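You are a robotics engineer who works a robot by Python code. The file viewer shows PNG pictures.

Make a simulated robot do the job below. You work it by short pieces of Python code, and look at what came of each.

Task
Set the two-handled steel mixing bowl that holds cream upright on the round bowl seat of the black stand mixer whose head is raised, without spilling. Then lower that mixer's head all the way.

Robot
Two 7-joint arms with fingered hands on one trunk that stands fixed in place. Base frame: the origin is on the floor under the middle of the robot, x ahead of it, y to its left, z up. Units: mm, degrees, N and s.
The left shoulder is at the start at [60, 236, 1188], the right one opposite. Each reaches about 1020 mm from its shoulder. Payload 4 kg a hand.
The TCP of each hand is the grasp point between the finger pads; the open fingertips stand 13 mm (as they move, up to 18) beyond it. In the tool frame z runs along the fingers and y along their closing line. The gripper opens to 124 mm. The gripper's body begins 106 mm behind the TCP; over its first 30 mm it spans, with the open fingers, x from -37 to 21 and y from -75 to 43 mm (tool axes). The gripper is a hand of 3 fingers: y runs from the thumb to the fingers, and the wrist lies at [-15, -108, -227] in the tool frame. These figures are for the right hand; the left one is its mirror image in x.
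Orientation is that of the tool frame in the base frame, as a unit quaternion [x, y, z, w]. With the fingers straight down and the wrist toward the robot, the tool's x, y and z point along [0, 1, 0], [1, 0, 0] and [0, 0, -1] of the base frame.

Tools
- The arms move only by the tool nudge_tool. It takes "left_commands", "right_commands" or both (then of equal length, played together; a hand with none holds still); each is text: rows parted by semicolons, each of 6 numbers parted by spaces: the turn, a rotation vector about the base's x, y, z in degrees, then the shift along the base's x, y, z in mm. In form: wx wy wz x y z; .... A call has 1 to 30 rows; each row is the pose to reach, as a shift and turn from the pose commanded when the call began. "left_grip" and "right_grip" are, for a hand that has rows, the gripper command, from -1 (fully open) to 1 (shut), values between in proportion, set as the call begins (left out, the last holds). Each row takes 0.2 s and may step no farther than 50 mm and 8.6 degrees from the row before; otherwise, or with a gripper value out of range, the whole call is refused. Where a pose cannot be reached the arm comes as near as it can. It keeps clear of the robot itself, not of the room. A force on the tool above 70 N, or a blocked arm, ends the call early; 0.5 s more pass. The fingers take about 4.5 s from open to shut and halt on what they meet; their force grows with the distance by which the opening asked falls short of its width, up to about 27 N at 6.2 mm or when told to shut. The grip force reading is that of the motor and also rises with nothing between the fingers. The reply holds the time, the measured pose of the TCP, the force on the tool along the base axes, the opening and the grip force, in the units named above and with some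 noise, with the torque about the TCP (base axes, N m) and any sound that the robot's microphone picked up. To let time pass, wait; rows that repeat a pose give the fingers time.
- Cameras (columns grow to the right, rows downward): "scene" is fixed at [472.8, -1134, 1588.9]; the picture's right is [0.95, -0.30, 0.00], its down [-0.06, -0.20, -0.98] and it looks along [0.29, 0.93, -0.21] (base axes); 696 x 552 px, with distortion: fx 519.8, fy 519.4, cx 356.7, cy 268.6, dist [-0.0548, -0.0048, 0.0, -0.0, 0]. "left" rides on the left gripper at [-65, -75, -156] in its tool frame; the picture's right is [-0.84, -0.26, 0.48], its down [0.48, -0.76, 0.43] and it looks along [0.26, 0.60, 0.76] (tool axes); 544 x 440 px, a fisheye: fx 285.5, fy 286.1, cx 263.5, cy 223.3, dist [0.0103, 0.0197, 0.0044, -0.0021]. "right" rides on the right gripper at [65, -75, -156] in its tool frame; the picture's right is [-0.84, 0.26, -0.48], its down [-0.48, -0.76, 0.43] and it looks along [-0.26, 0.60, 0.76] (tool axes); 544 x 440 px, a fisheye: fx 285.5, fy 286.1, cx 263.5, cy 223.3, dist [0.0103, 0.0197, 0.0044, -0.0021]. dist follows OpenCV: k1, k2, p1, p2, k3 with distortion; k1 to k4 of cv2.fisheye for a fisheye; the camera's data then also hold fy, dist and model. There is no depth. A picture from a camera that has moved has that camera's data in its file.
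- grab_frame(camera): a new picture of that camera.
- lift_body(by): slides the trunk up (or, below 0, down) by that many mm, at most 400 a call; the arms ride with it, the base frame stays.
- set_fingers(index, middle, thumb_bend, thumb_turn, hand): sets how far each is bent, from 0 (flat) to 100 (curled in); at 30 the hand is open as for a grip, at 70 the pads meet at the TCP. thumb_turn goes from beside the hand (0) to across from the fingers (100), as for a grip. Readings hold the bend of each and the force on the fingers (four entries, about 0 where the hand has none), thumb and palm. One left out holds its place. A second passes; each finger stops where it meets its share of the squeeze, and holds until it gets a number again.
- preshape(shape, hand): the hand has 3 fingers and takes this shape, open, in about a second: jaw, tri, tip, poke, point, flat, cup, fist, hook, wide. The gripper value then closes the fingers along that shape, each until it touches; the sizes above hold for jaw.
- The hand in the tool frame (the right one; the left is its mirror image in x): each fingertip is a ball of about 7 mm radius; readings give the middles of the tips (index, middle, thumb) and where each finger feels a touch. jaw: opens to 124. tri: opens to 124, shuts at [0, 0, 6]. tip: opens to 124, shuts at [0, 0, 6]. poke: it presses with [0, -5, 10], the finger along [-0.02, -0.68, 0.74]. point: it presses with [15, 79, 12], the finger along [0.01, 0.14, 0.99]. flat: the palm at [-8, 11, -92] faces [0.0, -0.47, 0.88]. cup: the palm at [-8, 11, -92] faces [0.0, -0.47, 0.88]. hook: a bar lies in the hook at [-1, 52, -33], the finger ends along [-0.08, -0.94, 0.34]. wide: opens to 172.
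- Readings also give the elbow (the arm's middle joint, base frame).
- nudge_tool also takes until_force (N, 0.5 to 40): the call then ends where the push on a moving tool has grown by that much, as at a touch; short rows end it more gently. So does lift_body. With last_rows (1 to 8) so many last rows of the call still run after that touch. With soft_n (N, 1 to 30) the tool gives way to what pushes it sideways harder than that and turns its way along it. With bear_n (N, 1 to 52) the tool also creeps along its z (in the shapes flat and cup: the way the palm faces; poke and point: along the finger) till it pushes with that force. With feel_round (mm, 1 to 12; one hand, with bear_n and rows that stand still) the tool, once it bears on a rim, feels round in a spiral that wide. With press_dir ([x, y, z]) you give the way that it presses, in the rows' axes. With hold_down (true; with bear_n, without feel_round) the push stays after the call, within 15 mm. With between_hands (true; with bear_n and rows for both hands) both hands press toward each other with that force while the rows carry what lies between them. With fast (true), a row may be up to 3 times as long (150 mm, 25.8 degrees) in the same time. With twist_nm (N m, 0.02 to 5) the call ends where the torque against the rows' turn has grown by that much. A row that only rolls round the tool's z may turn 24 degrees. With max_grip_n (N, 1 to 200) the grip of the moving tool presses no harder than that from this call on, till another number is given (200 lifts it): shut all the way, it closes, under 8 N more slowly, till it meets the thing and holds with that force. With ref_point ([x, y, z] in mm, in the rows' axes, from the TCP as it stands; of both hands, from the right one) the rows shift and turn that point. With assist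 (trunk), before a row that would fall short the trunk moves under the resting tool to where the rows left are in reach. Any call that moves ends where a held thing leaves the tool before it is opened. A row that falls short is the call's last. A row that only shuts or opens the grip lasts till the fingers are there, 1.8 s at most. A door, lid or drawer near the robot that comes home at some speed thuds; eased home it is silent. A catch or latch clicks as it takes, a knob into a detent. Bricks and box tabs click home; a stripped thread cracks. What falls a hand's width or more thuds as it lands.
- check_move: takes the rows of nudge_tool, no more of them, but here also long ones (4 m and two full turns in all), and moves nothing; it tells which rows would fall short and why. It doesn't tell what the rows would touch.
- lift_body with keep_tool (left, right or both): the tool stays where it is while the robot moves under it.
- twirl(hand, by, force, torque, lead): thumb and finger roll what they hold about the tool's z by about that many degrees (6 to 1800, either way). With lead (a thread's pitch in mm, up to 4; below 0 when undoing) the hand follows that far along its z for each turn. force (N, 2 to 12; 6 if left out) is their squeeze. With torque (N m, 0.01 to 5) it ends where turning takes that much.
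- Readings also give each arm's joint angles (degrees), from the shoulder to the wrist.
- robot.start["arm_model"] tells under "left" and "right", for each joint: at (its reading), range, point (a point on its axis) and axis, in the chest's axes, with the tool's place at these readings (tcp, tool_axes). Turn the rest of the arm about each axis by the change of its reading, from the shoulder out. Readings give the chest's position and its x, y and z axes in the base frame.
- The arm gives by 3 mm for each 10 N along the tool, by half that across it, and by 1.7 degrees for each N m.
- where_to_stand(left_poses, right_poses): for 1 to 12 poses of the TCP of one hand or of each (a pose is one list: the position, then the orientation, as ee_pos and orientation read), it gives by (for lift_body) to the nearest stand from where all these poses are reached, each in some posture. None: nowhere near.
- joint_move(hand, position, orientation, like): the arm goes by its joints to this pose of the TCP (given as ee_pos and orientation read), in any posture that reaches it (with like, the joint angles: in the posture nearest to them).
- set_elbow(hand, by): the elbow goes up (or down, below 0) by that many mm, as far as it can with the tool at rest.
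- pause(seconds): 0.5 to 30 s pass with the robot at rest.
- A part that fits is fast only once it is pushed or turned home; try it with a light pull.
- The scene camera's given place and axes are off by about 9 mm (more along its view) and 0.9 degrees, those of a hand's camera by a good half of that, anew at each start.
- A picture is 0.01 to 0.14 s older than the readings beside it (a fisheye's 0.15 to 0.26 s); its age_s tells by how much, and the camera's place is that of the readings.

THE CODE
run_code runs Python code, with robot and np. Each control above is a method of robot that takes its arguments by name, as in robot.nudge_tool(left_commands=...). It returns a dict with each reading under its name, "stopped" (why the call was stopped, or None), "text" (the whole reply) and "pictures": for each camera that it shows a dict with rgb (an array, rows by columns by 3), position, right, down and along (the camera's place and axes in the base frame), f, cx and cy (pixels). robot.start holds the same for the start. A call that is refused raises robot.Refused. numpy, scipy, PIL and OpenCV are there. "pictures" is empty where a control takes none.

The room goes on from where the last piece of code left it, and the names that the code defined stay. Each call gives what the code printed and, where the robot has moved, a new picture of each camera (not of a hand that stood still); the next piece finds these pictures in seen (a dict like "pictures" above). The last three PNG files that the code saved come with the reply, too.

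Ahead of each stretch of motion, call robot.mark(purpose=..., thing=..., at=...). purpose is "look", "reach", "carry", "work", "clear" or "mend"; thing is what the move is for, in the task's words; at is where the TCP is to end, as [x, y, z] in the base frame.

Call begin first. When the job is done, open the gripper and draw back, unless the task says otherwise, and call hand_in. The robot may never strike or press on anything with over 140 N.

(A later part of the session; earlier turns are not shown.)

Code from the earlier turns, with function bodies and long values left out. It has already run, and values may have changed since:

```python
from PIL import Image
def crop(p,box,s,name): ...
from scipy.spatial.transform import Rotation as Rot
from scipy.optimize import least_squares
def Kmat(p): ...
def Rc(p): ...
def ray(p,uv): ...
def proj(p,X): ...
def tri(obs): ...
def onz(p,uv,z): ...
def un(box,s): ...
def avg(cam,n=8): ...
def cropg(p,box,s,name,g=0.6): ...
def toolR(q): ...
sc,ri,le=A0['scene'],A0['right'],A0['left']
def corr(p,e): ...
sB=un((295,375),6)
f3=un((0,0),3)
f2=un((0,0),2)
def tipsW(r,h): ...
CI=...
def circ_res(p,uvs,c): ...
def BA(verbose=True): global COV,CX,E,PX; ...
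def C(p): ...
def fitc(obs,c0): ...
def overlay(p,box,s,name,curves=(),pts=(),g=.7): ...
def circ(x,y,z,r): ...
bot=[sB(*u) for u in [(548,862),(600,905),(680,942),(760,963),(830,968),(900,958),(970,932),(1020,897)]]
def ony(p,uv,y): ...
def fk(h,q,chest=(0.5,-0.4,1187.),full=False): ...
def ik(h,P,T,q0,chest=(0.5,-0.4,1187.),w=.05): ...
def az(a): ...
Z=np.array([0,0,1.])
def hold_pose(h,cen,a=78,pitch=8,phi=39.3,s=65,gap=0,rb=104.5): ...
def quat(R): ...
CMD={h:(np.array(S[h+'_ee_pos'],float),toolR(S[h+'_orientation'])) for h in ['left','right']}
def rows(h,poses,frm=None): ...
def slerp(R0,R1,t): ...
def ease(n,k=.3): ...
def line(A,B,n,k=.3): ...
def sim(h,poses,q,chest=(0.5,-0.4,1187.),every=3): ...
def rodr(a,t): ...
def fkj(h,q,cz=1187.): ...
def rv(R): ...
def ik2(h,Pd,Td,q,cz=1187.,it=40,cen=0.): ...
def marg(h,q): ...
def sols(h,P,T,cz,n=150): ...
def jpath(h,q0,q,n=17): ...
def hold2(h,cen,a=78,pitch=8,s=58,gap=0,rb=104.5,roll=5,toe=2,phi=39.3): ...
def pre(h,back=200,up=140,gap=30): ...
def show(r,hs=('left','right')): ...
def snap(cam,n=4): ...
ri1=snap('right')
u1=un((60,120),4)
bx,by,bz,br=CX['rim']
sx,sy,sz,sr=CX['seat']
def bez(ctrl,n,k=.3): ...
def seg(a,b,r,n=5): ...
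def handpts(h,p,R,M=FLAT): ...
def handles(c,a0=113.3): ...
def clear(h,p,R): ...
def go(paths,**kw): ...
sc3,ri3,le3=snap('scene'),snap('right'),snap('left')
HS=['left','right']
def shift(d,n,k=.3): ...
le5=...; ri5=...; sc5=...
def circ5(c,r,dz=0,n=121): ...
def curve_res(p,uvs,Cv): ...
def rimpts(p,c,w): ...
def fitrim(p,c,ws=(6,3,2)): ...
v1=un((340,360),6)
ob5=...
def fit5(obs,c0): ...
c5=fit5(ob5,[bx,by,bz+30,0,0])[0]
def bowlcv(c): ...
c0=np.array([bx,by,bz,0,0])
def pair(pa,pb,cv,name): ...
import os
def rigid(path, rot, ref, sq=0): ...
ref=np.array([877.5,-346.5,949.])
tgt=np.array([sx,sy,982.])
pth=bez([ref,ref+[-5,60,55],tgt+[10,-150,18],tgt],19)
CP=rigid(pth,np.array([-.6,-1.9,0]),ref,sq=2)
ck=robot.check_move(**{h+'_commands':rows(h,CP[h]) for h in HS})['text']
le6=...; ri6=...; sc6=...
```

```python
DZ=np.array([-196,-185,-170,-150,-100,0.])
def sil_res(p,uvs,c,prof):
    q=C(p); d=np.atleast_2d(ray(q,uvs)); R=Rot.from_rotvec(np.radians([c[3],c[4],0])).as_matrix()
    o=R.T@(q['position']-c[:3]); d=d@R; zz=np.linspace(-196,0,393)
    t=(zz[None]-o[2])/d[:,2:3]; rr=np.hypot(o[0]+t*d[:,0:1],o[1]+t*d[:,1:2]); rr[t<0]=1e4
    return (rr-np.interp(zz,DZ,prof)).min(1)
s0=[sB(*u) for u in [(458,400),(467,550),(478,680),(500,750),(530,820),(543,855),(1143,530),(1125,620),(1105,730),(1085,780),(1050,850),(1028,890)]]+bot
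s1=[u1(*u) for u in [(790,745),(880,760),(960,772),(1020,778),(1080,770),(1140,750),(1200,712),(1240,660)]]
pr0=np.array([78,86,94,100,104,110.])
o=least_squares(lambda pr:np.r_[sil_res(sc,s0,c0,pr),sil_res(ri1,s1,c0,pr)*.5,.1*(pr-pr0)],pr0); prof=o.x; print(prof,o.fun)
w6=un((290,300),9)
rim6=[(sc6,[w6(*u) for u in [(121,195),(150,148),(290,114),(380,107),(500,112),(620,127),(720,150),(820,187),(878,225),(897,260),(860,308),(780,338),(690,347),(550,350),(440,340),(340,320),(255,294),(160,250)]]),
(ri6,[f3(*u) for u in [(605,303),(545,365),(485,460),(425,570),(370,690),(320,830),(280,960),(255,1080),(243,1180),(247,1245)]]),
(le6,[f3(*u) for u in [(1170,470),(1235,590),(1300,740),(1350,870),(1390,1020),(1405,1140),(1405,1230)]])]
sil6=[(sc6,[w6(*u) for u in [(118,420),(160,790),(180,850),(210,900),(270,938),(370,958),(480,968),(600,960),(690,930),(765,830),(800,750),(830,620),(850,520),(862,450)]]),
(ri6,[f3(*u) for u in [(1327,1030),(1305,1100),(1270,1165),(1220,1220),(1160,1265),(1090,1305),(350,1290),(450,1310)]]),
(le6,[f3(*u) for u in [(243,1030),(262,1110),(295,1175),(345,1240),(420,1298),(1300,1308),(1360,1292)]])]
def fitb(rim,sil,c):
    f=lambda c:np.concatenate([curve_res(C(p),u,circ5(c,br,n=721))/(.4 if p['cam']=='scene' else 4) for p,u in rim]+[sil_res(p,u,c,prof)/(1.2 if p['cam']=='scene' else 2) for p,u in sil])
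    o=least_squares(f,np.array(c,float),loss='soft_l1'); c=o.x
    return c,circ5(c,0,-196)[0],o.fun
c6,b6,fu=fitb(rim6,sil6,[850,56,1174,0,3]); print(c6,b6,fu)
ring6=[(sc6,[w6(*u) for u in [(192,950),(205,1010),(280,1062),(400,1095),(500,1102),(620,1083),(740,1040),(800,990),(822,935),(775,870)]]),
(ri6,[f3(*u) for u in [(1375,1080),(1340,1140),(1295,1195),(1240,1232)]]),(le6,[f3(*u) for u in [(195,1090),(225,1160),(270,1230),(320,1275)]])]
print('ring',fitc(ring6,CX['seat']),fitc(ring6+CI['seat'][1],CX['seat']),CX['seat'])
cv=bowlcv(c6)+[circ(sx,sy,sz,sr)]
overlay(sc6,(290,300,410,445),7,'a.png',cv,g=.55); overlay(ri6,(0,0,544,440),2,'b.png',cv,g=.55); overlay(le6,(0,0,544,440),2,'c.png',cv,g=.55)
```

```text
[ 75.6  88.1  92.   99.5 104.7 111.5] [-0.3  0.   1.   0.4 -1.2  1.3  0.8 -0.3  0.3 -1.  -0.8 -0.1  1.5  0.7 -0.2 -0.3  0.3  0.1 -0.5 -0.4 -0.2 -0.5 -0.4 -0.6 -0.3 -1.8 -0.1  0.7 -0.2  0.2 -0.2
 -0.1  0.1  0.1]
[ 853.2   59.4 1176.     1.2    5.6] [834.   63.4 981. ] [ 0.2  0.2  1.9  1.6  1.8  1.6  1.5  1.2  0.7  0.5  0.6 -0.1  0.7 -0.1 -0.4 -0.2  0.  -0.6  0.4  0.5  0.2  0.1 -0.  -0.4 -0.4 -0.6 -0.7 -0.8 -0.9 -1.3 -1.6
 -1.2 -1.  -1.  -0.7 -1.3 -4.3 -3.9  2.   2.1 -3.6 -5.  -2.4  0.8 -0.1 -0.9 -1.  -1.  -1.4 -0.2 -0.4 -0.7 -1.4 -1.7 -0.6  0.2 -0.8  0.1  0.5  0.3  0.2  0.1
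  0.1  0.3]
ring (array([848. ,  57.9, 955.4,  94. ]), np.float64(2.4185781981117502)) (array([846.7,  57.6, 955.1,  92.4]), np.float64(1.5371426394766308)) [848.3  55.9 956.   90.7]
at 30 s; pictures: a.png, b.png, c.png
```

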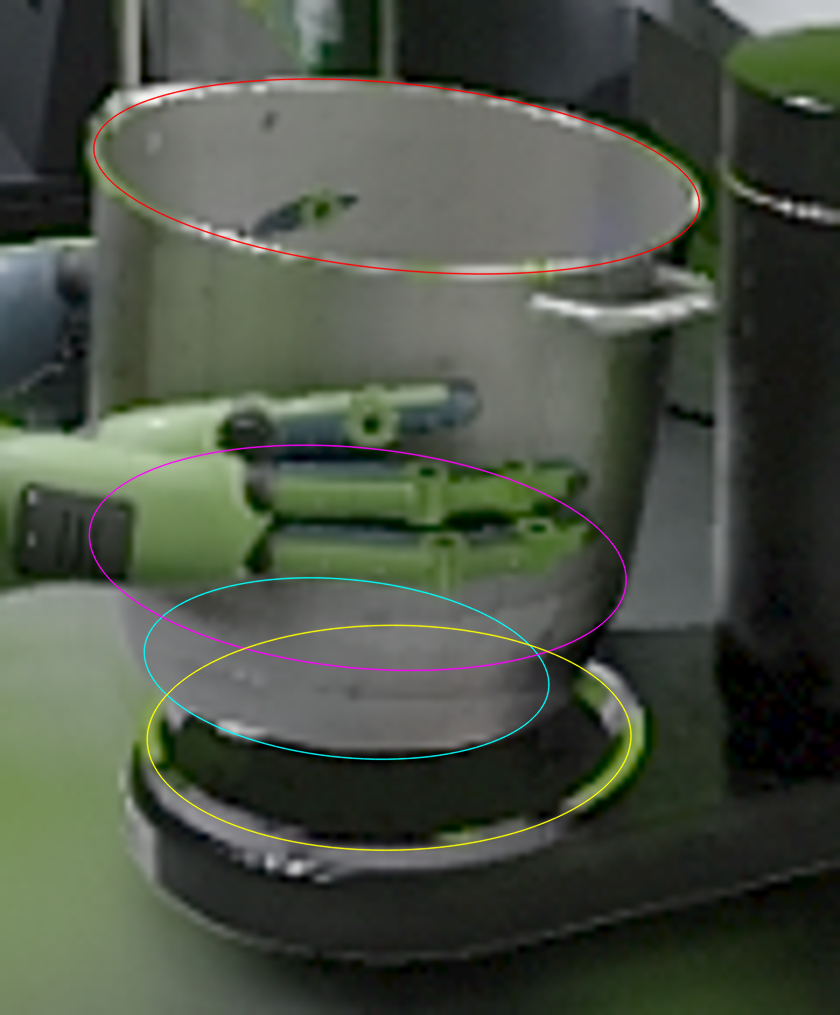

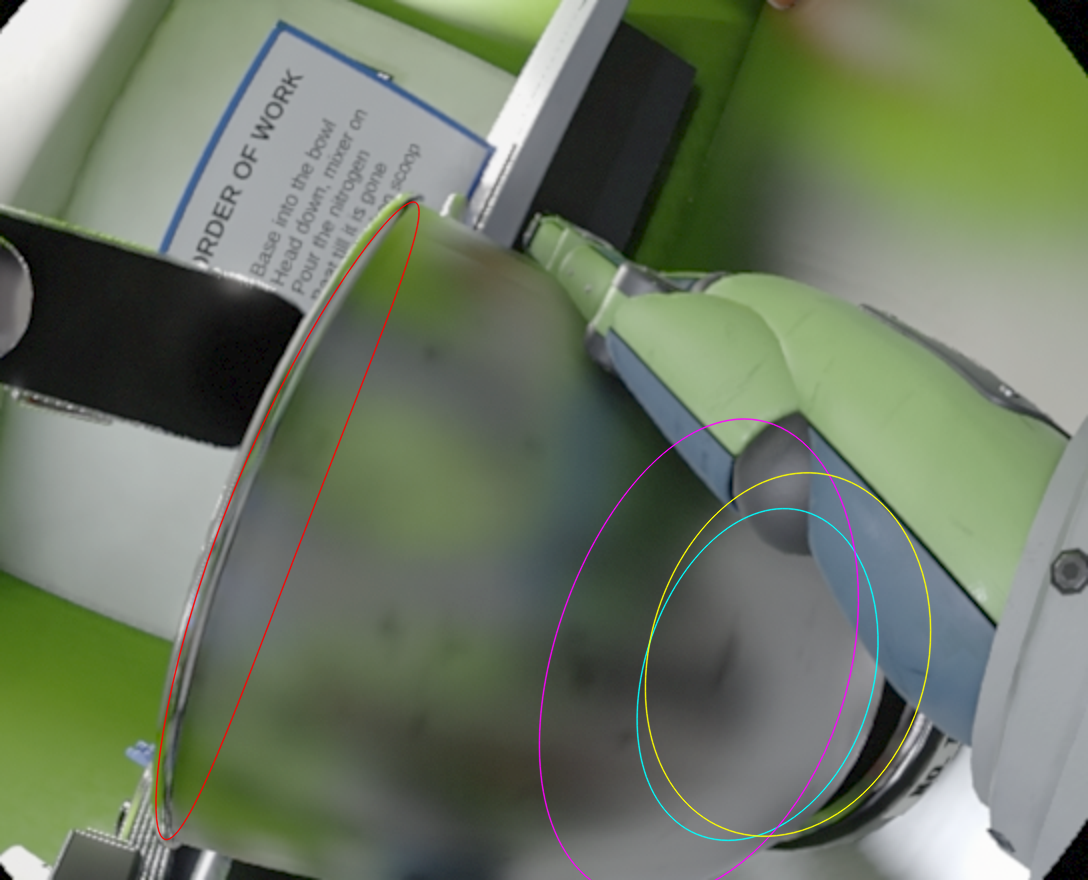

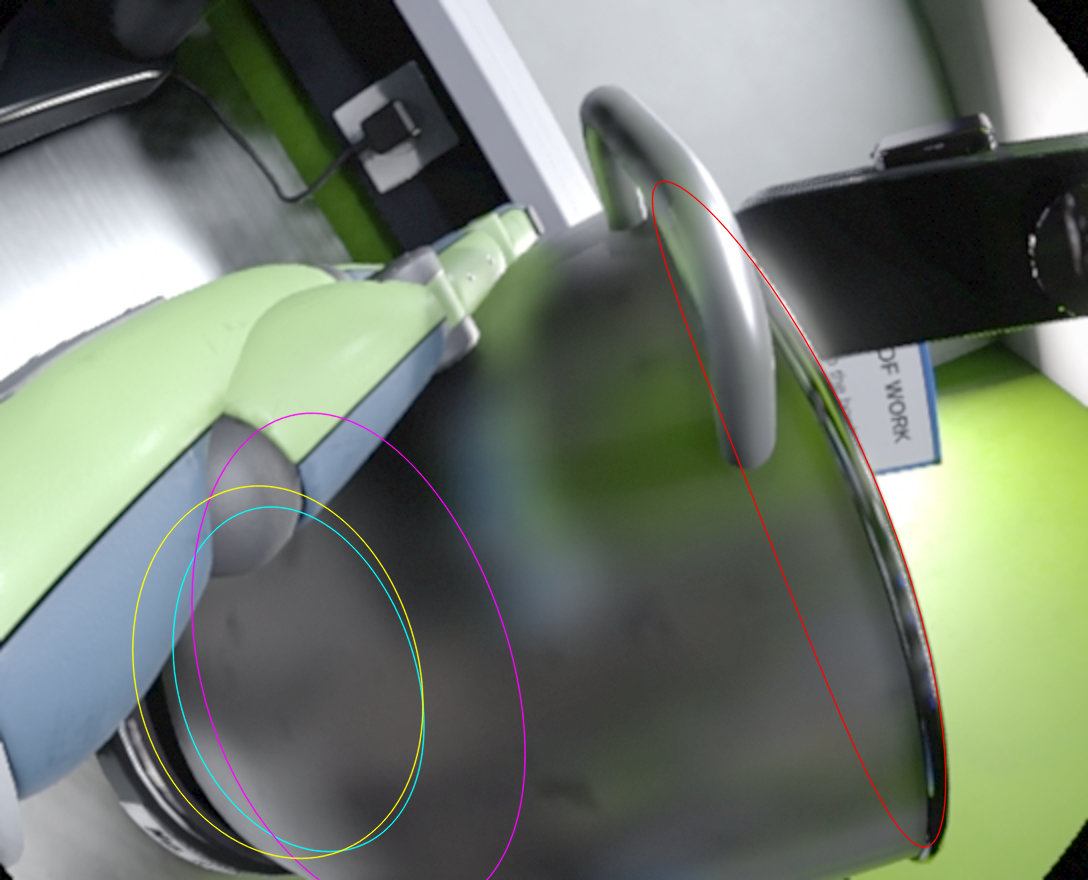

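```python
ref=np.array([836,62.5,981.]); tgt=np.array([850.5,56.5,969.])
pth=[ref+(tgt-ref)*t for t in ease(5)]
r=go(rigid(pth,-az(78)*6.6,ref)); r7=r; sc7,ri7,le7=snap('scene'),snap('right'),snap('left')
cropg(sc7,(290,300,410,445),9,'a.png',.7)
cropg(ri7,(0,0,544,440),3,'b.png',.55)
cropg(le7,(0,0,544,440),3,'c.png',.5)
```

```text
t 31.5 stopped None chest [4.6, 1.4, 1186.4]
left [832.0, 79.8, 1081.8] dev [ 5.9 20.  -5.1] rot [-1.5  0.8  2.6] F [7.3, 26.0, -6.5] T [-0.73, 0.24, 0.83] 
   ff [10.1, 6.2, 0.0, 0.1, 12.6, 0.0] q [45.4, 84.3, 66.3, 93.7, -32.1, -26.6, 30.5] el [363.3, 484.2, 1122.0] 
   tips [[-11.3, 104.0, -10.7], [11.4, 106.4, -2.1], [-47.9, 81.5, -55.1]] w 46.2 gf 14.7
right [827.9, 43.5, 1085.0] dev [  2.4 -13.4  -1.9] rot [ 1.3  0.1 -2.4] F [-7.3, -25.5, -3.6] T [0.77, -0.1, -0.71] 
   ff [5.5, 3.9, 0.0, 0.0, 17.8, 0.0] q [23.7, 89.0, 60.8, 94.8, -13.1, -72.2, 16.7] el [439.1, -355.5, 1133.6] 
   tips [[11.4, 105.0, -10.8], [-11.1, 106.3, -3.0], [44.4, 82.2, -53.6]] w 44.2 gf 13.4
{'left_touch': [[-10.8, 100.2, -9.7], [11.2, 100.9, -6.7], [-36.2, 43.7, -67.4]], 'right_touch': [[11.4, 84.8, -34.4], [-11.4, 101.6, -0.9], [37.3, 54.9, -61.2]], "left joints allow a turn about the tool's z of": [130.0, -170.0], "right joints allow a turn about the tool's z of": [220.0, -350.0]}
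at 32 s; pictures: scene, right, left, a.png, b.png, c.png
```

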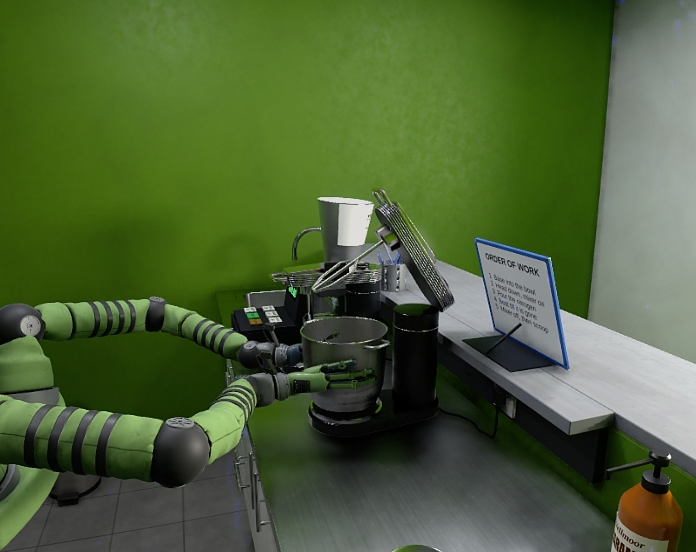

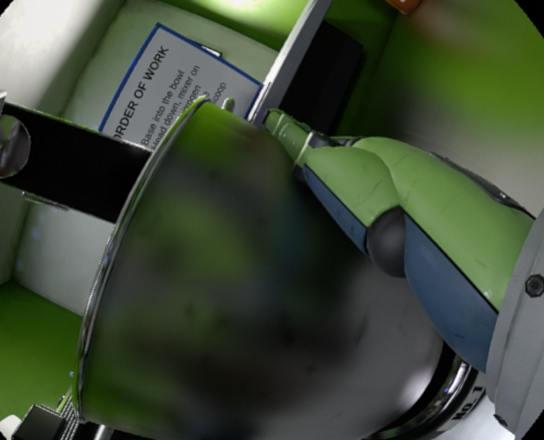

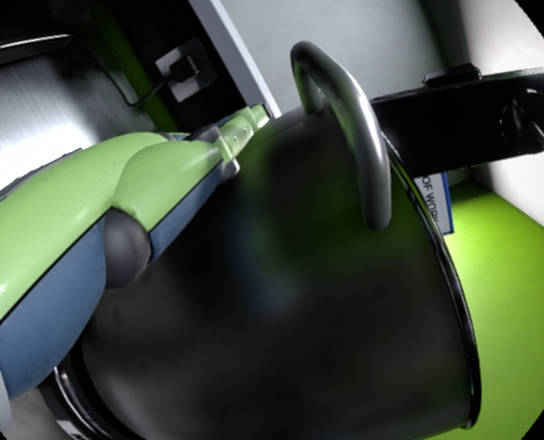

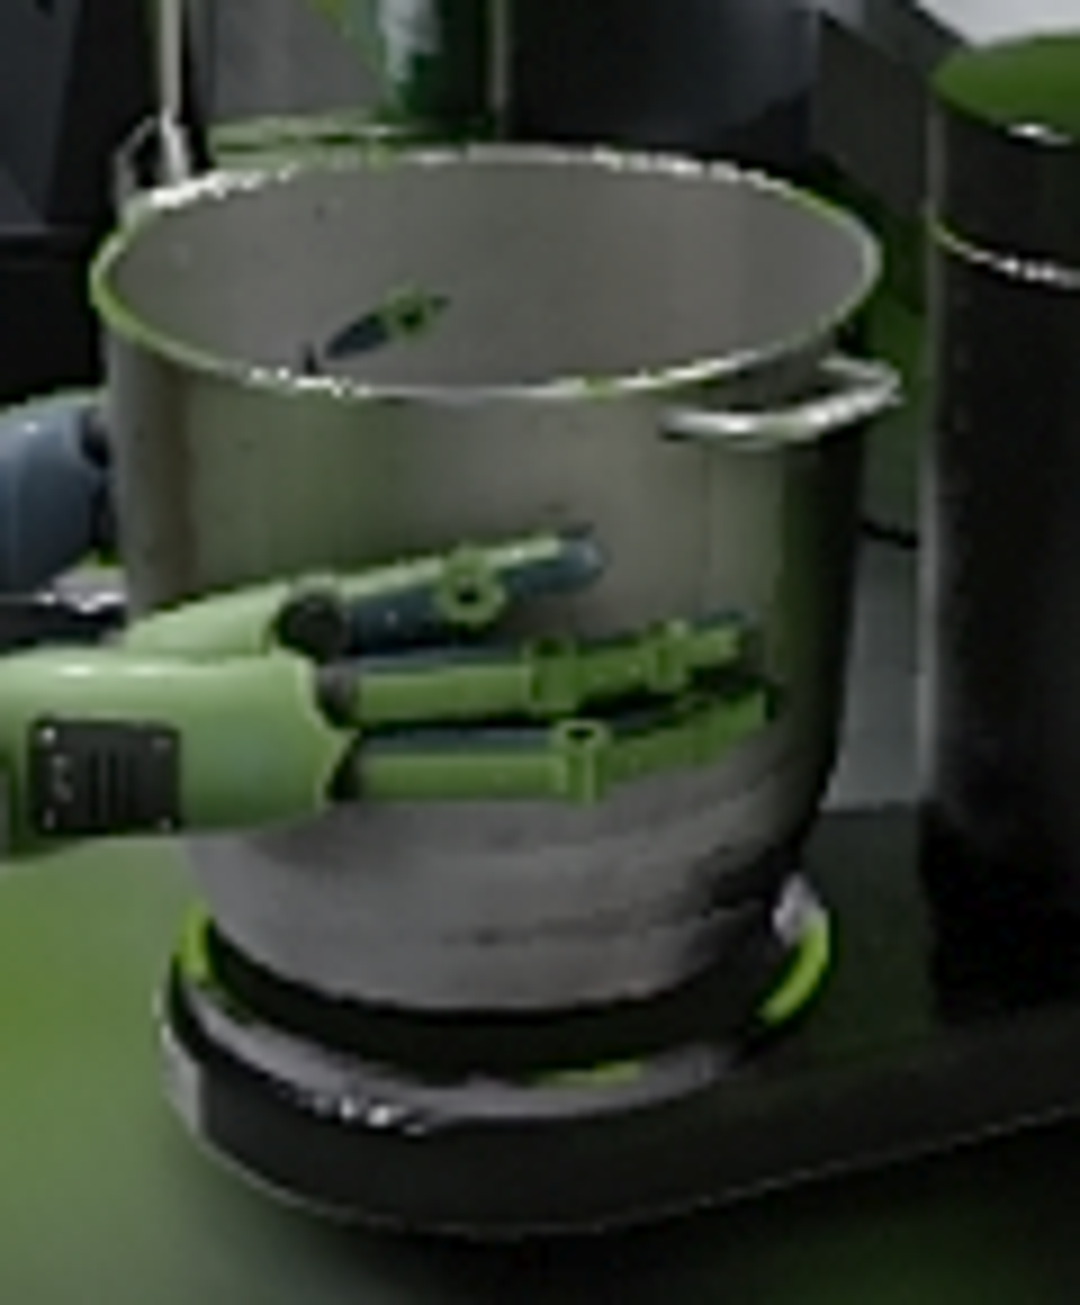

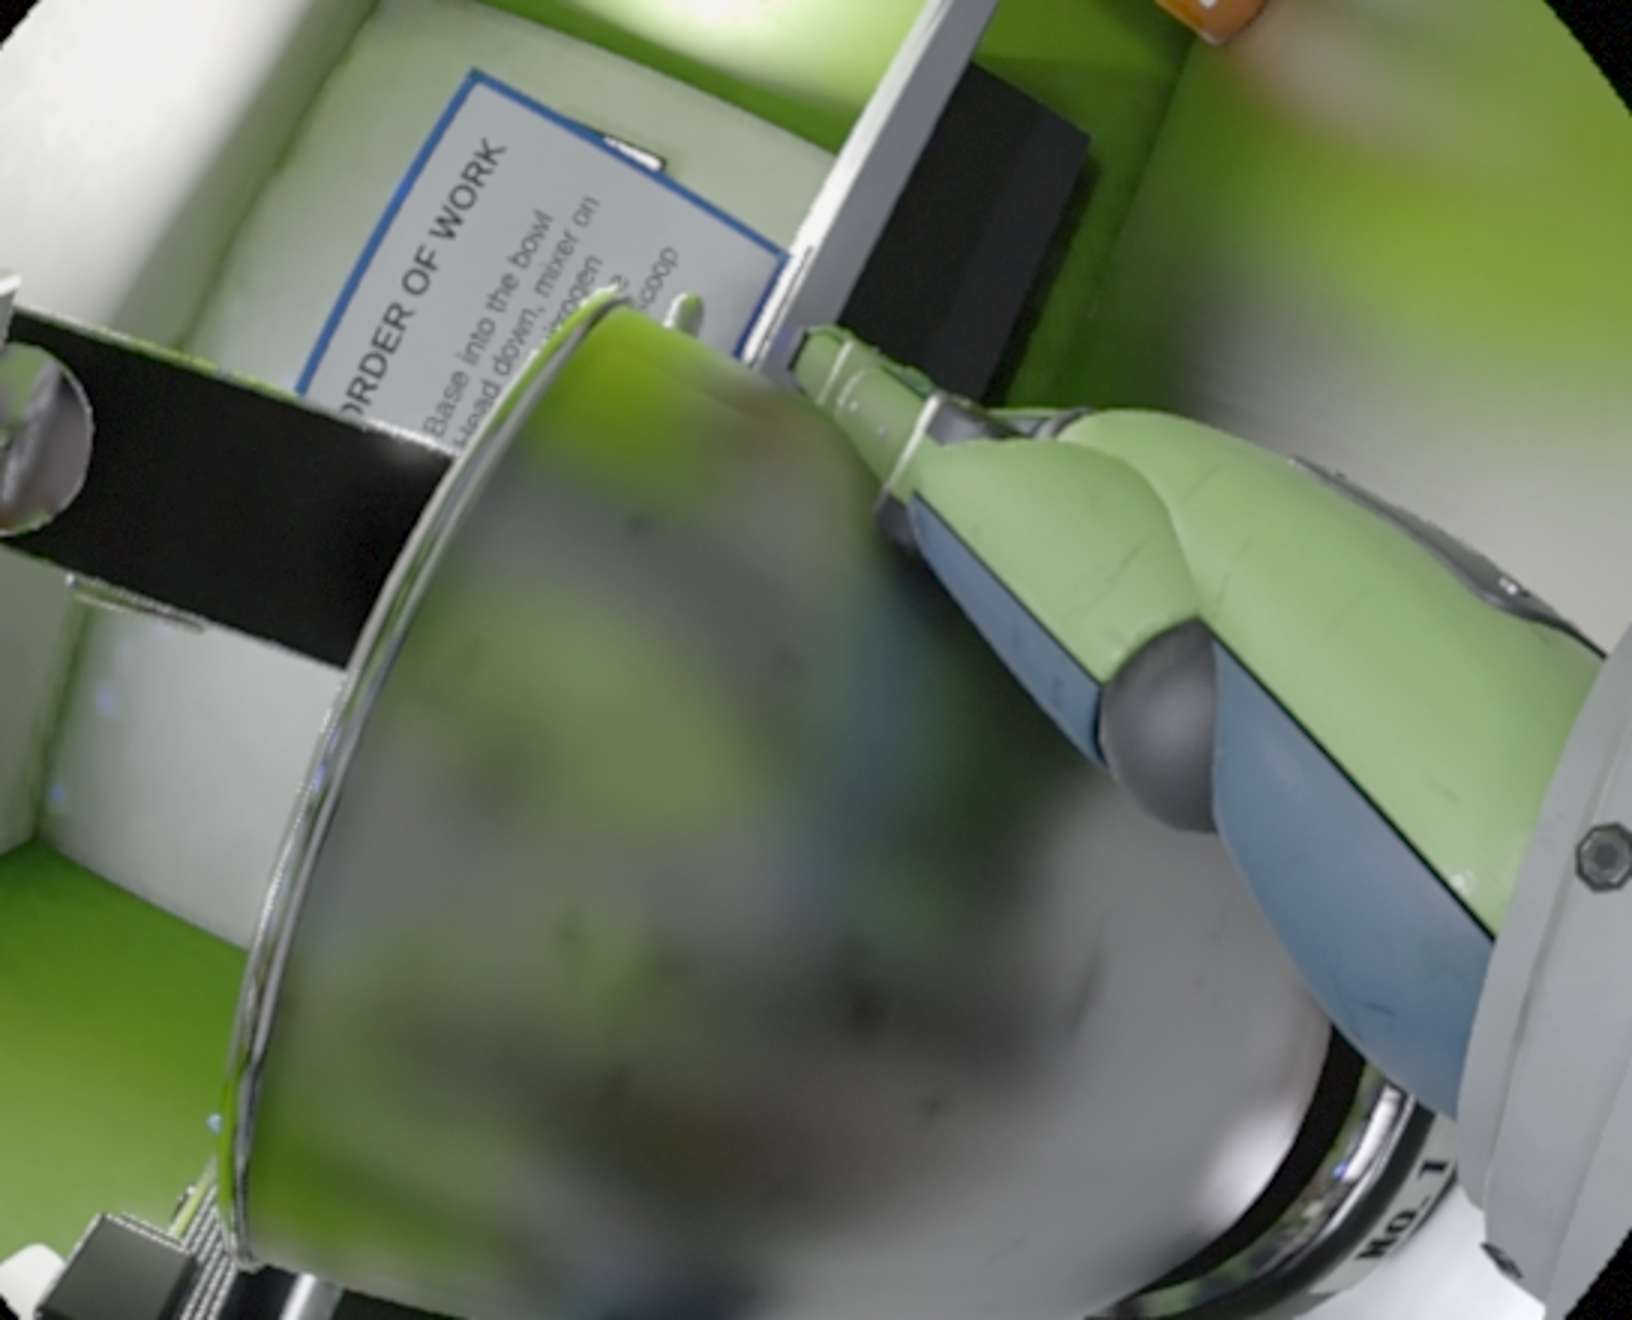

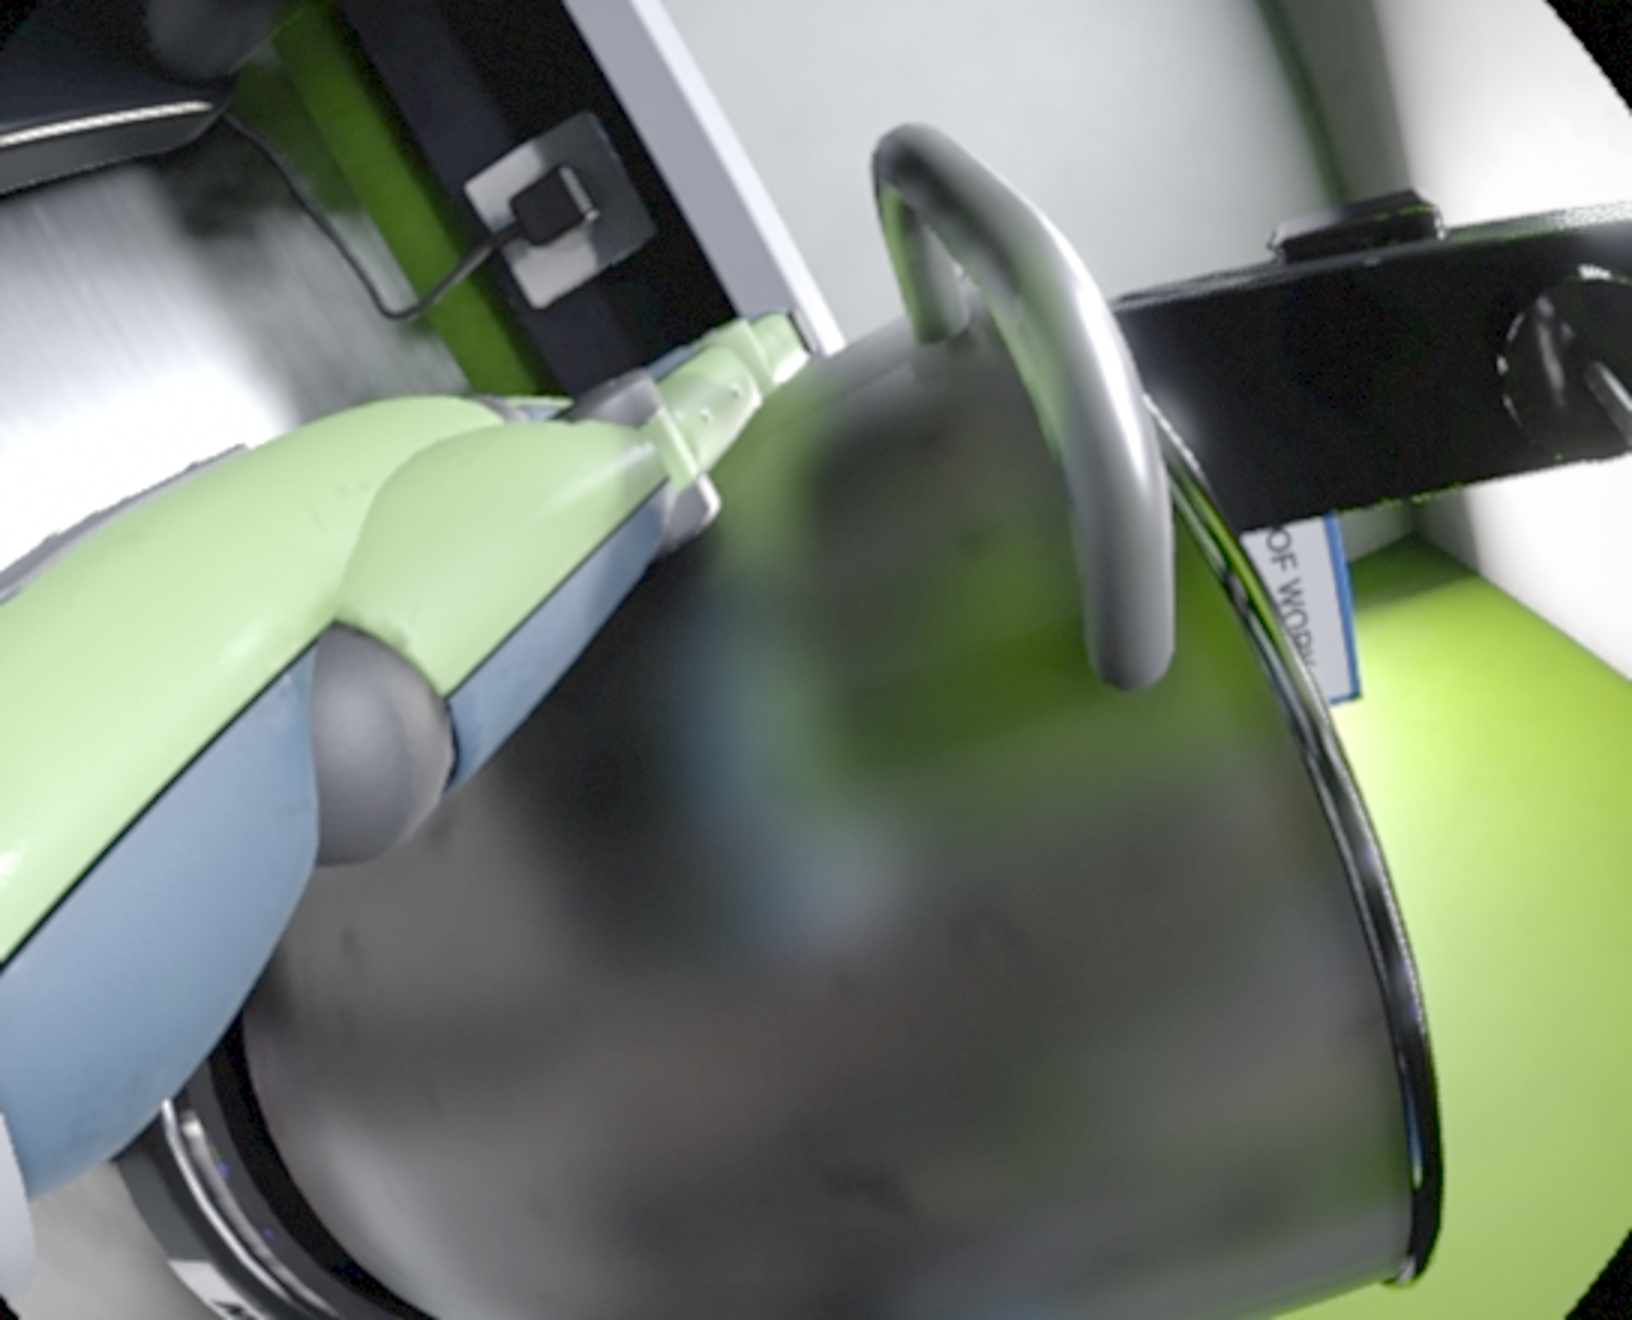

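```python
rim7=[(sc7,[w6(*u) for u in [(100,275),(130,230),(270,180),(380,162),(500,153),(620,157),(720,170),(800,196),(858,235),(872,265),(830,320),(740,365),(640,385),(540,393),(420,393),(300,383),(200,360),(125,318)]]),
(ri7,[f3(*u) for u in [(603,300),(540,365),(478,460),(415,570),(358,690),(308,830),(268,960),(242,1080),(231,1180),(236,1245)]]),
(le7,[f3(*u) for u in [(1180,470),(1245,590),(1315,740),(1367,870),(1407,1020),(1425,1140),(1425,1230)]])]
sil7=[(sc7,[w6(*u) for u in [(185,850),(210,915),(290,975),(380,1000),(480,1011),(600,1003),(680,980),(805,840),(833,770),(848,640),(858,540),(124,590)]]),
(ri7,[f3(*u) for u in [(1331,1030),(1312,1100),(1278,1165),(1232,1220),(1175,1265),(1100,1310),(350,1292),(430,1310)]]),
(le7,[f3(*u) for u in [(243,1030),(262,1110),(292,1175),(342,1240),(415,1298),(1310,1308),(1370,1290)]])]
c7,b7,fu=fitb(rim7,sil7,[848,56,1165,0,0]); print(c7,b7,fu)
ring7=[(ri7,[f3(*u) for u in [(1392,1100),(1355,1170),(1305,1230),(1240,1280)]]),(le7,[f3(*u) for u in [(183,1110),(205,1175),(250,1245),(305,1305)]])]
print(fitc(ring7+ring6,CX['seat']))
```

```text
[ 846.8   61.6 1163.3   -0.8   -0.4] [848.1  59.  967.3] [ 1.1  1.2  2.6  2.6  1.9  1.4  0.7  1.2  1.7  1.3  0.5 -1.7 -1.4 -0.8 -0.4 -0.8 -0.7  0.7  1.   0.6  0.3  0.3  0.3 -0.   0.   0.1  0.   0.1 -0.1 -0.5 -0.5
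 -0.1 -0.   0.1  0.4 -1.  -1.  -1.1 -4.5 -4.8 -2.8 -1.1 -0.8 -0.8 -0.9 -0.7  0.   0.7  0.8  0.5 -0.2 -0.7  0.5  0.1 -0.3 -1.3 -1.  -0.9 -1.1 -1.1  0.   0.1]
(array([847.7,  56.4, 955.6,  93.7]), np.float64(2.15794766401413))
at 32 s; pictures: none, as the robot has not moved
```

```python
r=go(shift([1,-2,-20],6)); print(np.array(r['left_contact_force'])+r['right_contact_force'])
sc8=snap('scene'); cropg(sc8,(290,300,410,445),7,'a.png',.7)
```

```text
t 33.1 stopped None chest [1.6, 0.4, 1188.1]
left [833.5, 78.5, 1069.7] dev [ 6.4 20.7  2.8] rot [-0.2 -0.6  2.1] F [8.3, 28.2, 10.3] T [0.13, -0.24, 0.33] 
   ff [6.4, 3.4, 0.0, 0.1, 19.6, 0.0] q [45.6, 86.8, 66.8, 92.0, -36.2, -25.2, 30.3] el [364.0, 482.3, 1105.4] 
   tips [[-12.5, 104.8, -12.4], [6.1, 107.0, -3.5], [-52.3, 78.9, -55.3]] w 49.9 gf 14.9
right [829.1, 40.5, 1071.5] dev [  2.6 -14.4   4.6] rot [ 0.1 -0.2 -1.8] F [-4.1, -28.8, 7.7] T [0.04, -0.13, -0.27] 
   ff [4.0, 2.5, 0.0, 0.0, 21.0, 0.0] q [24.1, 89.7, 59.3, 93.6, -15.0, -70.9, 17.5] el [435.5, -352.1, 1124.8] 
   tips [[13.2, 103.0, -11.2], [-9.0, 105.8, -2.3], [49.5, 80.3, -53.0]] w 46.2 gf 14.1
{'left_touch': [[-11.5, 99.7, -12.7], [5.6, 101.5, -6.1], [-38.8, 44.2, -67.9]], 'right_touch': [[12.7, 84.4, -34.7], [-9.1, 101.4, 0.1], [39.9, 53.6, -62.7]], "left joints allow a turn about the tool's z of": [120.0, -160.0], "right joints allow a turn about the tool's z of": [220.0, -340.0]}
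[ 4.2 -0.6 18. ]
at 33 s; pictures: scene, right, left, a.png
```

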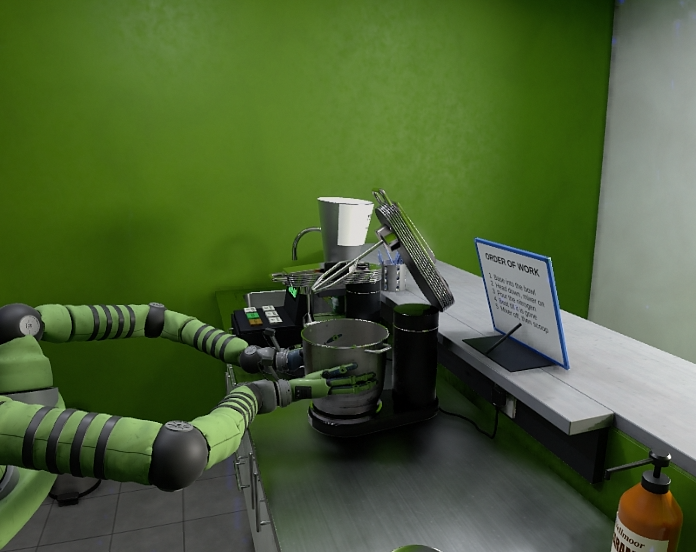

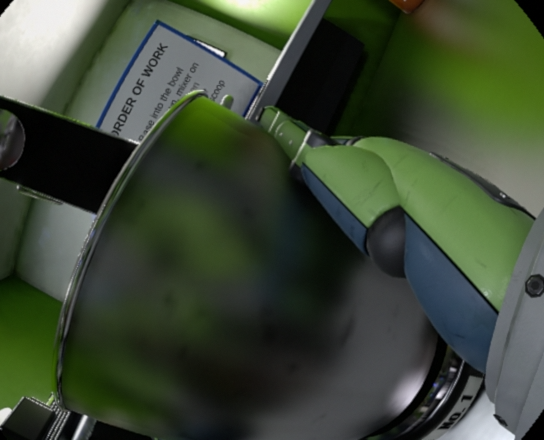

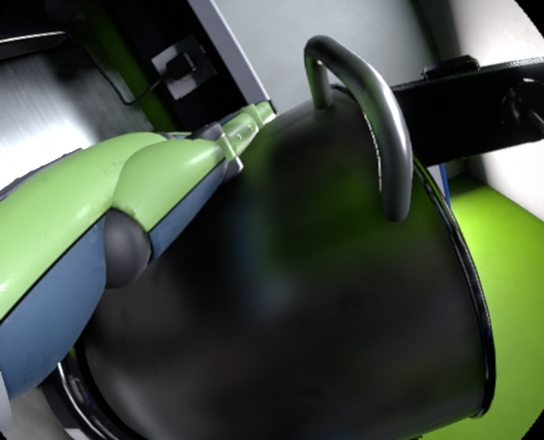

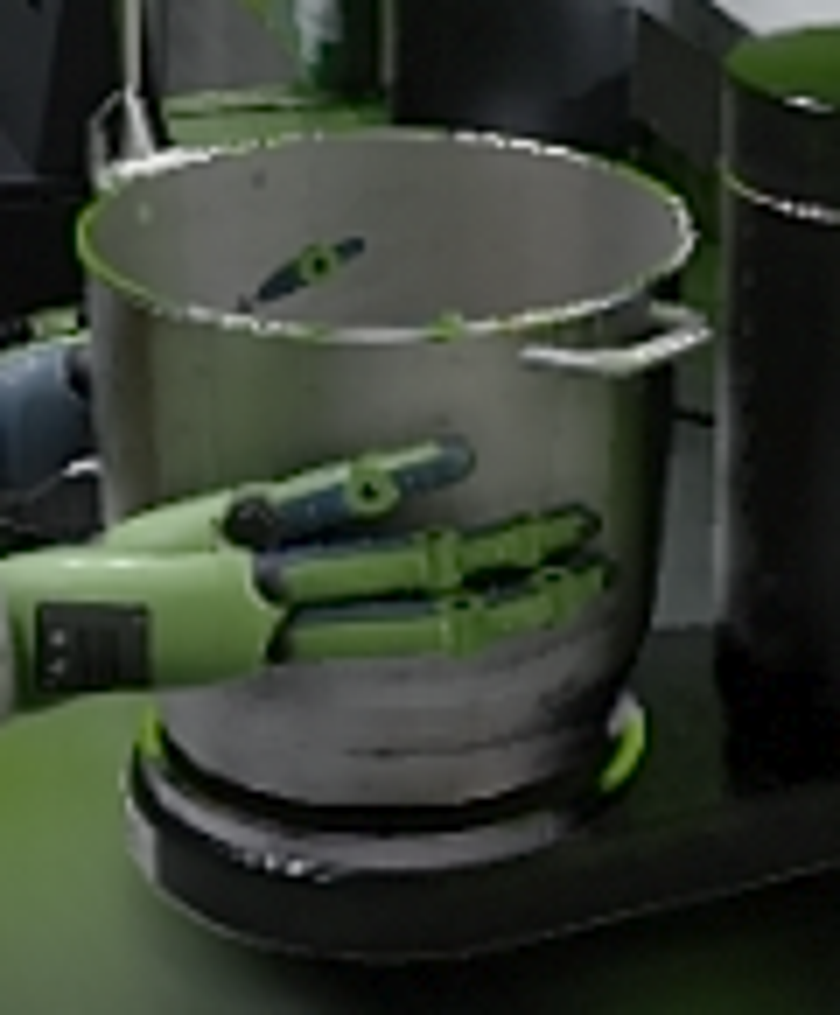

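```python
bowl=np.array([848.5,57.])
def clear2(h,p,R,M):
    X,rr=handpts(h,p,R,M)
    dh=(np.linalg.norm(X[:,None]-handles([*bowl,1148])[None],axis=2).min(1)-rr-4).min()
    db=(np.hypot(np.maximum(np.hypot(X[:,0]-bowl[0],X[:,1]-bowl[1])-np.interp(X[:,2],[1003,1157],[100,111]),-50),np.maximum(X[:,2]-1159,0))-rr).min()
    bp=np.array([x[:3] for a_,b_ in [('btip','neck'),('bL3','bL1'),('bR3','bR1'),('bL1','neck'),('bR1','neck')] for x in seg(PX[a_],PX[b_],0,8)])
    return dh,db,(np.linalg.norm(X[:,None]-bp[None],axis=2).min(1)-rr).min()
CURL=np.array(seg([11,39,-96],[11,82,-55],9)+seg([11,82,-55],[11,103,-10],8)+seg([-11,39,-96],[-11,84,-55],9)+seg([-11,84,-55],[-11,106,-1],8)+seg([48,80,-54],[38,25,-82],10)+seg([38,25,-82],[15,-25,-112],14)+seg([-8,25,-100],[-8,-40,-130],15)+seg([-12,-53,-156],[-15,-108,-227],38)+[[65,-80,-163,22]])
YAW=-3.0; ex_=az(YAW); ey_=az(YAW+90)
H0=np.array([930.2,52,1511.]); HG=np.array([1094,43.4,1191.5])
def headR(th):
    z=ex_*np.cos(np.radians(th))-Z*np.sin(np.radians(th)); return np.c_[ey_,np.cross(z,ey_),z]
def arc(d,th,H=None): 
    H=H0 if H is None else H
    R=headR(th); return HG+rodr(ey_,-np.radians(d))@(H-HG)-R[:,2]*2,R
print(arc(57.5,3)[0])
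n_=az(78); f_=az(-12); N=14; RP={}
p,R=CMD['left']; e=p+n_*105-f_*215+Z*170
Rl=slerp(R,headR(38),.4); tt=np.clip((ease(N)-.3)/.7,0,1); tt=tt*tt*(3-2*tt)
RP['left']=[(x,slerp(R,Rl,t)) for x,t in zip(bez([p,p+n_*115+Z*12,p+n_*115-f_*150+Z*10,e],N),tt)]
p,R=CMD['right']; e=p-n_*190-f_*200+Z*50
RP['right']=[(x,R) for x in bez([p,p-n_*100+Z*15,p-n_*130-f_*90+Z*25,e],N)]
for h in HS: print(h,RP[h][-1][0],np.array([clear2(h,*x,CURL) for x in RP[h]]).T.round(),max(np.degrees(np.linalg.norm(rv(a_[1]@b_[1].T))) for a_,b_ in zip(RP[h][1:],RP[h])))
G=arc(0,38); PG=(G[0]-G[1][:,2]*70,G[1])
more=[(np.array([700,100,1480.]),G[1]),PG,G]+[arc(57.5*t,38-35*t) for t in np.linspace(.2,1,5)]
print(robot.check_move(left_commands=rows('left',RP['left']+more),right_commands=rows('right',RP['right']+[RP['right'][-1]]*len(more)))['text'])
q=np.array(r['left_joint angles']); prev=CMD['left']
for x in [RP['left'][-1]]+more:
    for y in line(prev,x,8,.01): q,e=ik2('left',*y,q)
    prev=x; print(x[0],q,round(e,1),fkj('left',q)[2][3])
```

```text
[ 734.9   62.2 1224.9]
left [ 638.7  205.2 1236.9] [[ 36.  32.  28.  30.  44.  54.  47.  46.  58.  85. 111. 129. 140. 144.]
 [-12. -12.  -0.  16.  31.  45.  58.  72.  85. 106. 128. 144. 154. 157.]
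 [179. 184. 193. 204. 213. 217. 207. 195. 184. 172. 168. 169. 171. 172.]] 8.440901547445673
right [ 591.4  -89.4 1116.9] [[ 33.  34.  40.  56.  64.  81. 103. 126. 150. 175. 197. 212. 222. 225.]
 [-13.  -7.   6.  23.  42.  59.  76.  94. 114. 134. 153. 167. 175. 178.]
 [174. 176. 181. 189. 200. 212. 225. 238. 249. 258. 266. 274. 279. 281.]] 0.0
every row is in reach
left fingertips at the last pose, as now bent (base frame): [[728.0, 51.0, 1330.0], [738.0, 68.0, 1332.0], [681.0, 12.0, 1307.0]]
right fingertips at the last pose, as now bent (base frame): [[652.0, -176.0, 1125.0], [660.0, -169.0, 1103.0], [603.0, -189.0, 1159.0]]
[ 638.7  205.2 1236.9] [ 72.9  29.   74.5 131.8 -17.3 -33.7  21.2] 0.0 [ 156.   524.  1446.6]
[ 700.  100. 1480.] [ 17.5  12.1  53.4 103.7  56.9 -40.2 -79.7] 0.0 [ 171.1  368.8 1547.3]
[ 873.5   55.  1555.3] [  -5.3   42.8   49.2   52.2   68.7  -40.5 -121.2] 0.0 [ 345.4  276.4 1464.6]
[ 928.6   52.1 1512.2] [  -7.7   51.4   47.8   41.5   67.4  -35.9 -124.6] 0.0 [ 380.9  244.9 1426. ]
[ 868.2   55.3 1472.9] [  3.9  39.8  47.5  75.3  38.8 -41.8 -84.9] 0.0 [ 336.8  324.8 1461.9]
[ 816.7   57.9 1422.3] [ 12.   36.9  50.6  95.5  19.8 -54.9 -65.4] 0.0 [ 319.7  361.9 1463.9]
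[ 776.4   60.1 1362.5] [ 16.1  39.1  49.9 109.1   5.7 -70.4 -55.5] 0.0 [ 328.4  378.9 1446.8]
[ 748.7   61.5 1295.8] [ 17.   45.9  45.1 116.4  -7.8 -86.  -51.6] 0.0 [ 360.   382.2 1407.5]
[ 734.9   62.2 1224.9] [ 16.3  55.6  37.5 116.8 -21.8 -99.2 -50.4] 0.0 [ 399.2  373.  1348.8]
at 33 s; pictures: scene
```

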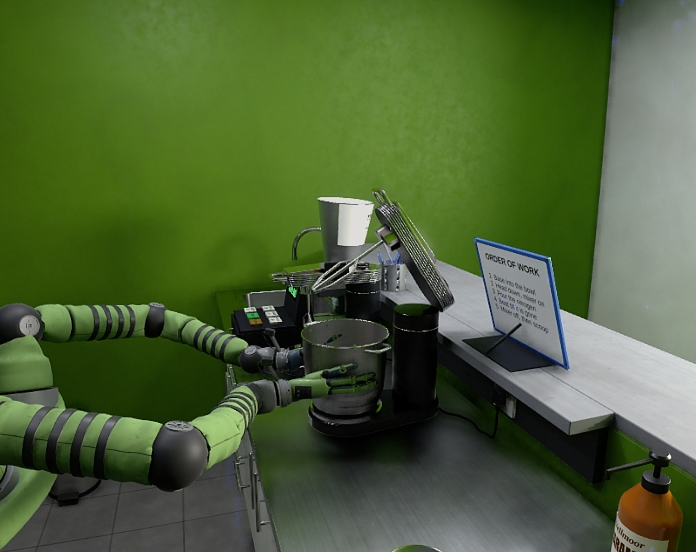

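```python
def bez2(ctrl,n):
    from math import comb
    ctrl=np.array(ctrl,float); m=len(ctrl)-1; t=np.linspace(0,1,400)
    B=sum(comb(m,i)*np.outer(t**i*(1-t)**(m-i),ctrl[i]) for i in range(m+1))
    s=np.r_[0,np.cumsum(np.linalg.norm(np.diff(B,axis=0),axis=1))]
    u=(np.arange(n)+.5)/n; v=np.minimum(np.minimum(1,.6+2*u),(1-u)/.3); f=np.cumsum(v)/v.sum()
    return np.array([np.interp(f*s[-1],s,B[:,j]) for j in range(3)]).T
N=12
first={h:[(CMD[h][0]+n_*d*(1 if h=='left' else -1)+Z*u,CMD[h][1]) for d,u in [(5,3),(14,6),(25,7),(39,8)]] for h in HS}
p,R=CMD['left']; p1=first['left'][-1][0]; e=p+n_*105-f_*215+Z*170
tt=np.r_[0,0,ease(N-2)]
RP['left']=first['left']+[(x,slerp(R,Rl,t)) for x,t in zip(bez2([p1,p+n_*110+Z*10,p+n_*115-f_*150+Z*10,e],N),tt)]
p,R=CMD['right']; p1=first['right'][-1][0]; e=p-n_*220-f_*200+Z*50
RP['right']=first['right']+[(x,R) for x in bez2([p1,p-n_*110+Z*12,p-n_*160-f_*90+Z*25,e],N)]
robot.mark(purpose='clear',thing='two-handled steel mixing bowl',at=[round(float(v)) for v in RP['right'][-1][0]])
r=go(RP); r9=r; sc9,ri9,le9=snap('scene'),snap('right'),snap('left')
c9=np.array([848.5,57,1157,0,0]); cv=bowlcv(c9)+[circ(sx,sy,sz,sr)]
overlay(sc9,(290,300,410,445),9,'a.png',cv[:1],g=.7); overlay(ri9,(100,200,480,440),4,'b.png',cv[:1],g=.6)
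```

```text
t 34.6 stopped stopped in row 5 (right hand): the held thing left the tool; the commanded pose is now the measured one chest [3.4, 0.7, 1187.6]
left [834.1, 114.6, 1076.7] dev [ 195.4  -90.6 -160.2] rot [-36.9   9.5  -8.1] F [-1.1, -0.3, 0.0] T [0.03, 0.02, -0.02] 
   ff [0.1, 0.0, 0.0, 0.0, 0.1, 0.0] q [49.6, 87.0, 70.4, 90.7, -40.0, -17.0, 32.8] el [344.2, 501.7, 1097.8] 
   tips [[-10.1, 104.4, -11.1], [11.0, 106.4, -1.5], [-49.1, 80.5, -53.5]] w 48.3 gf 0.1
right [811.6, 3.2, 1076.4] dev [226.5 121.9 -40.5] rot [-0.2  0.2 -0.2] F [-0.8, -0.3, -0.9] T [-0.05, 0.04, 0.01] 
   ff [0.1, 0.0, 0.0, 0.0, 0.0, 0.0] q [30.3, 86.4, 59.5, 100.4, -15.2, -68.8, 17.2] el [421.9, -400.4, 1132.5] 
   tips [[10.4, 103.9, -11.2], [-9.3, 107.0, -1.7], [47.8, 81.2, -53.7]] w 45.9 gf 0.1
{"left joints allow a turn about the tool's z of": [10.0, -150.0], "right joints allow a turn about the tool's z of": [220.0, -260.0], 'stopped in row 5 (right hand)': 'the held thing left the tool; the commanded pose is now the measured one'}
STOPPED stopped in row 5 (right hand): the held thing left the tool; the commanded pose is now the measured one
at 35 s; pictures: scene, right, left, a.png, b.png
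```

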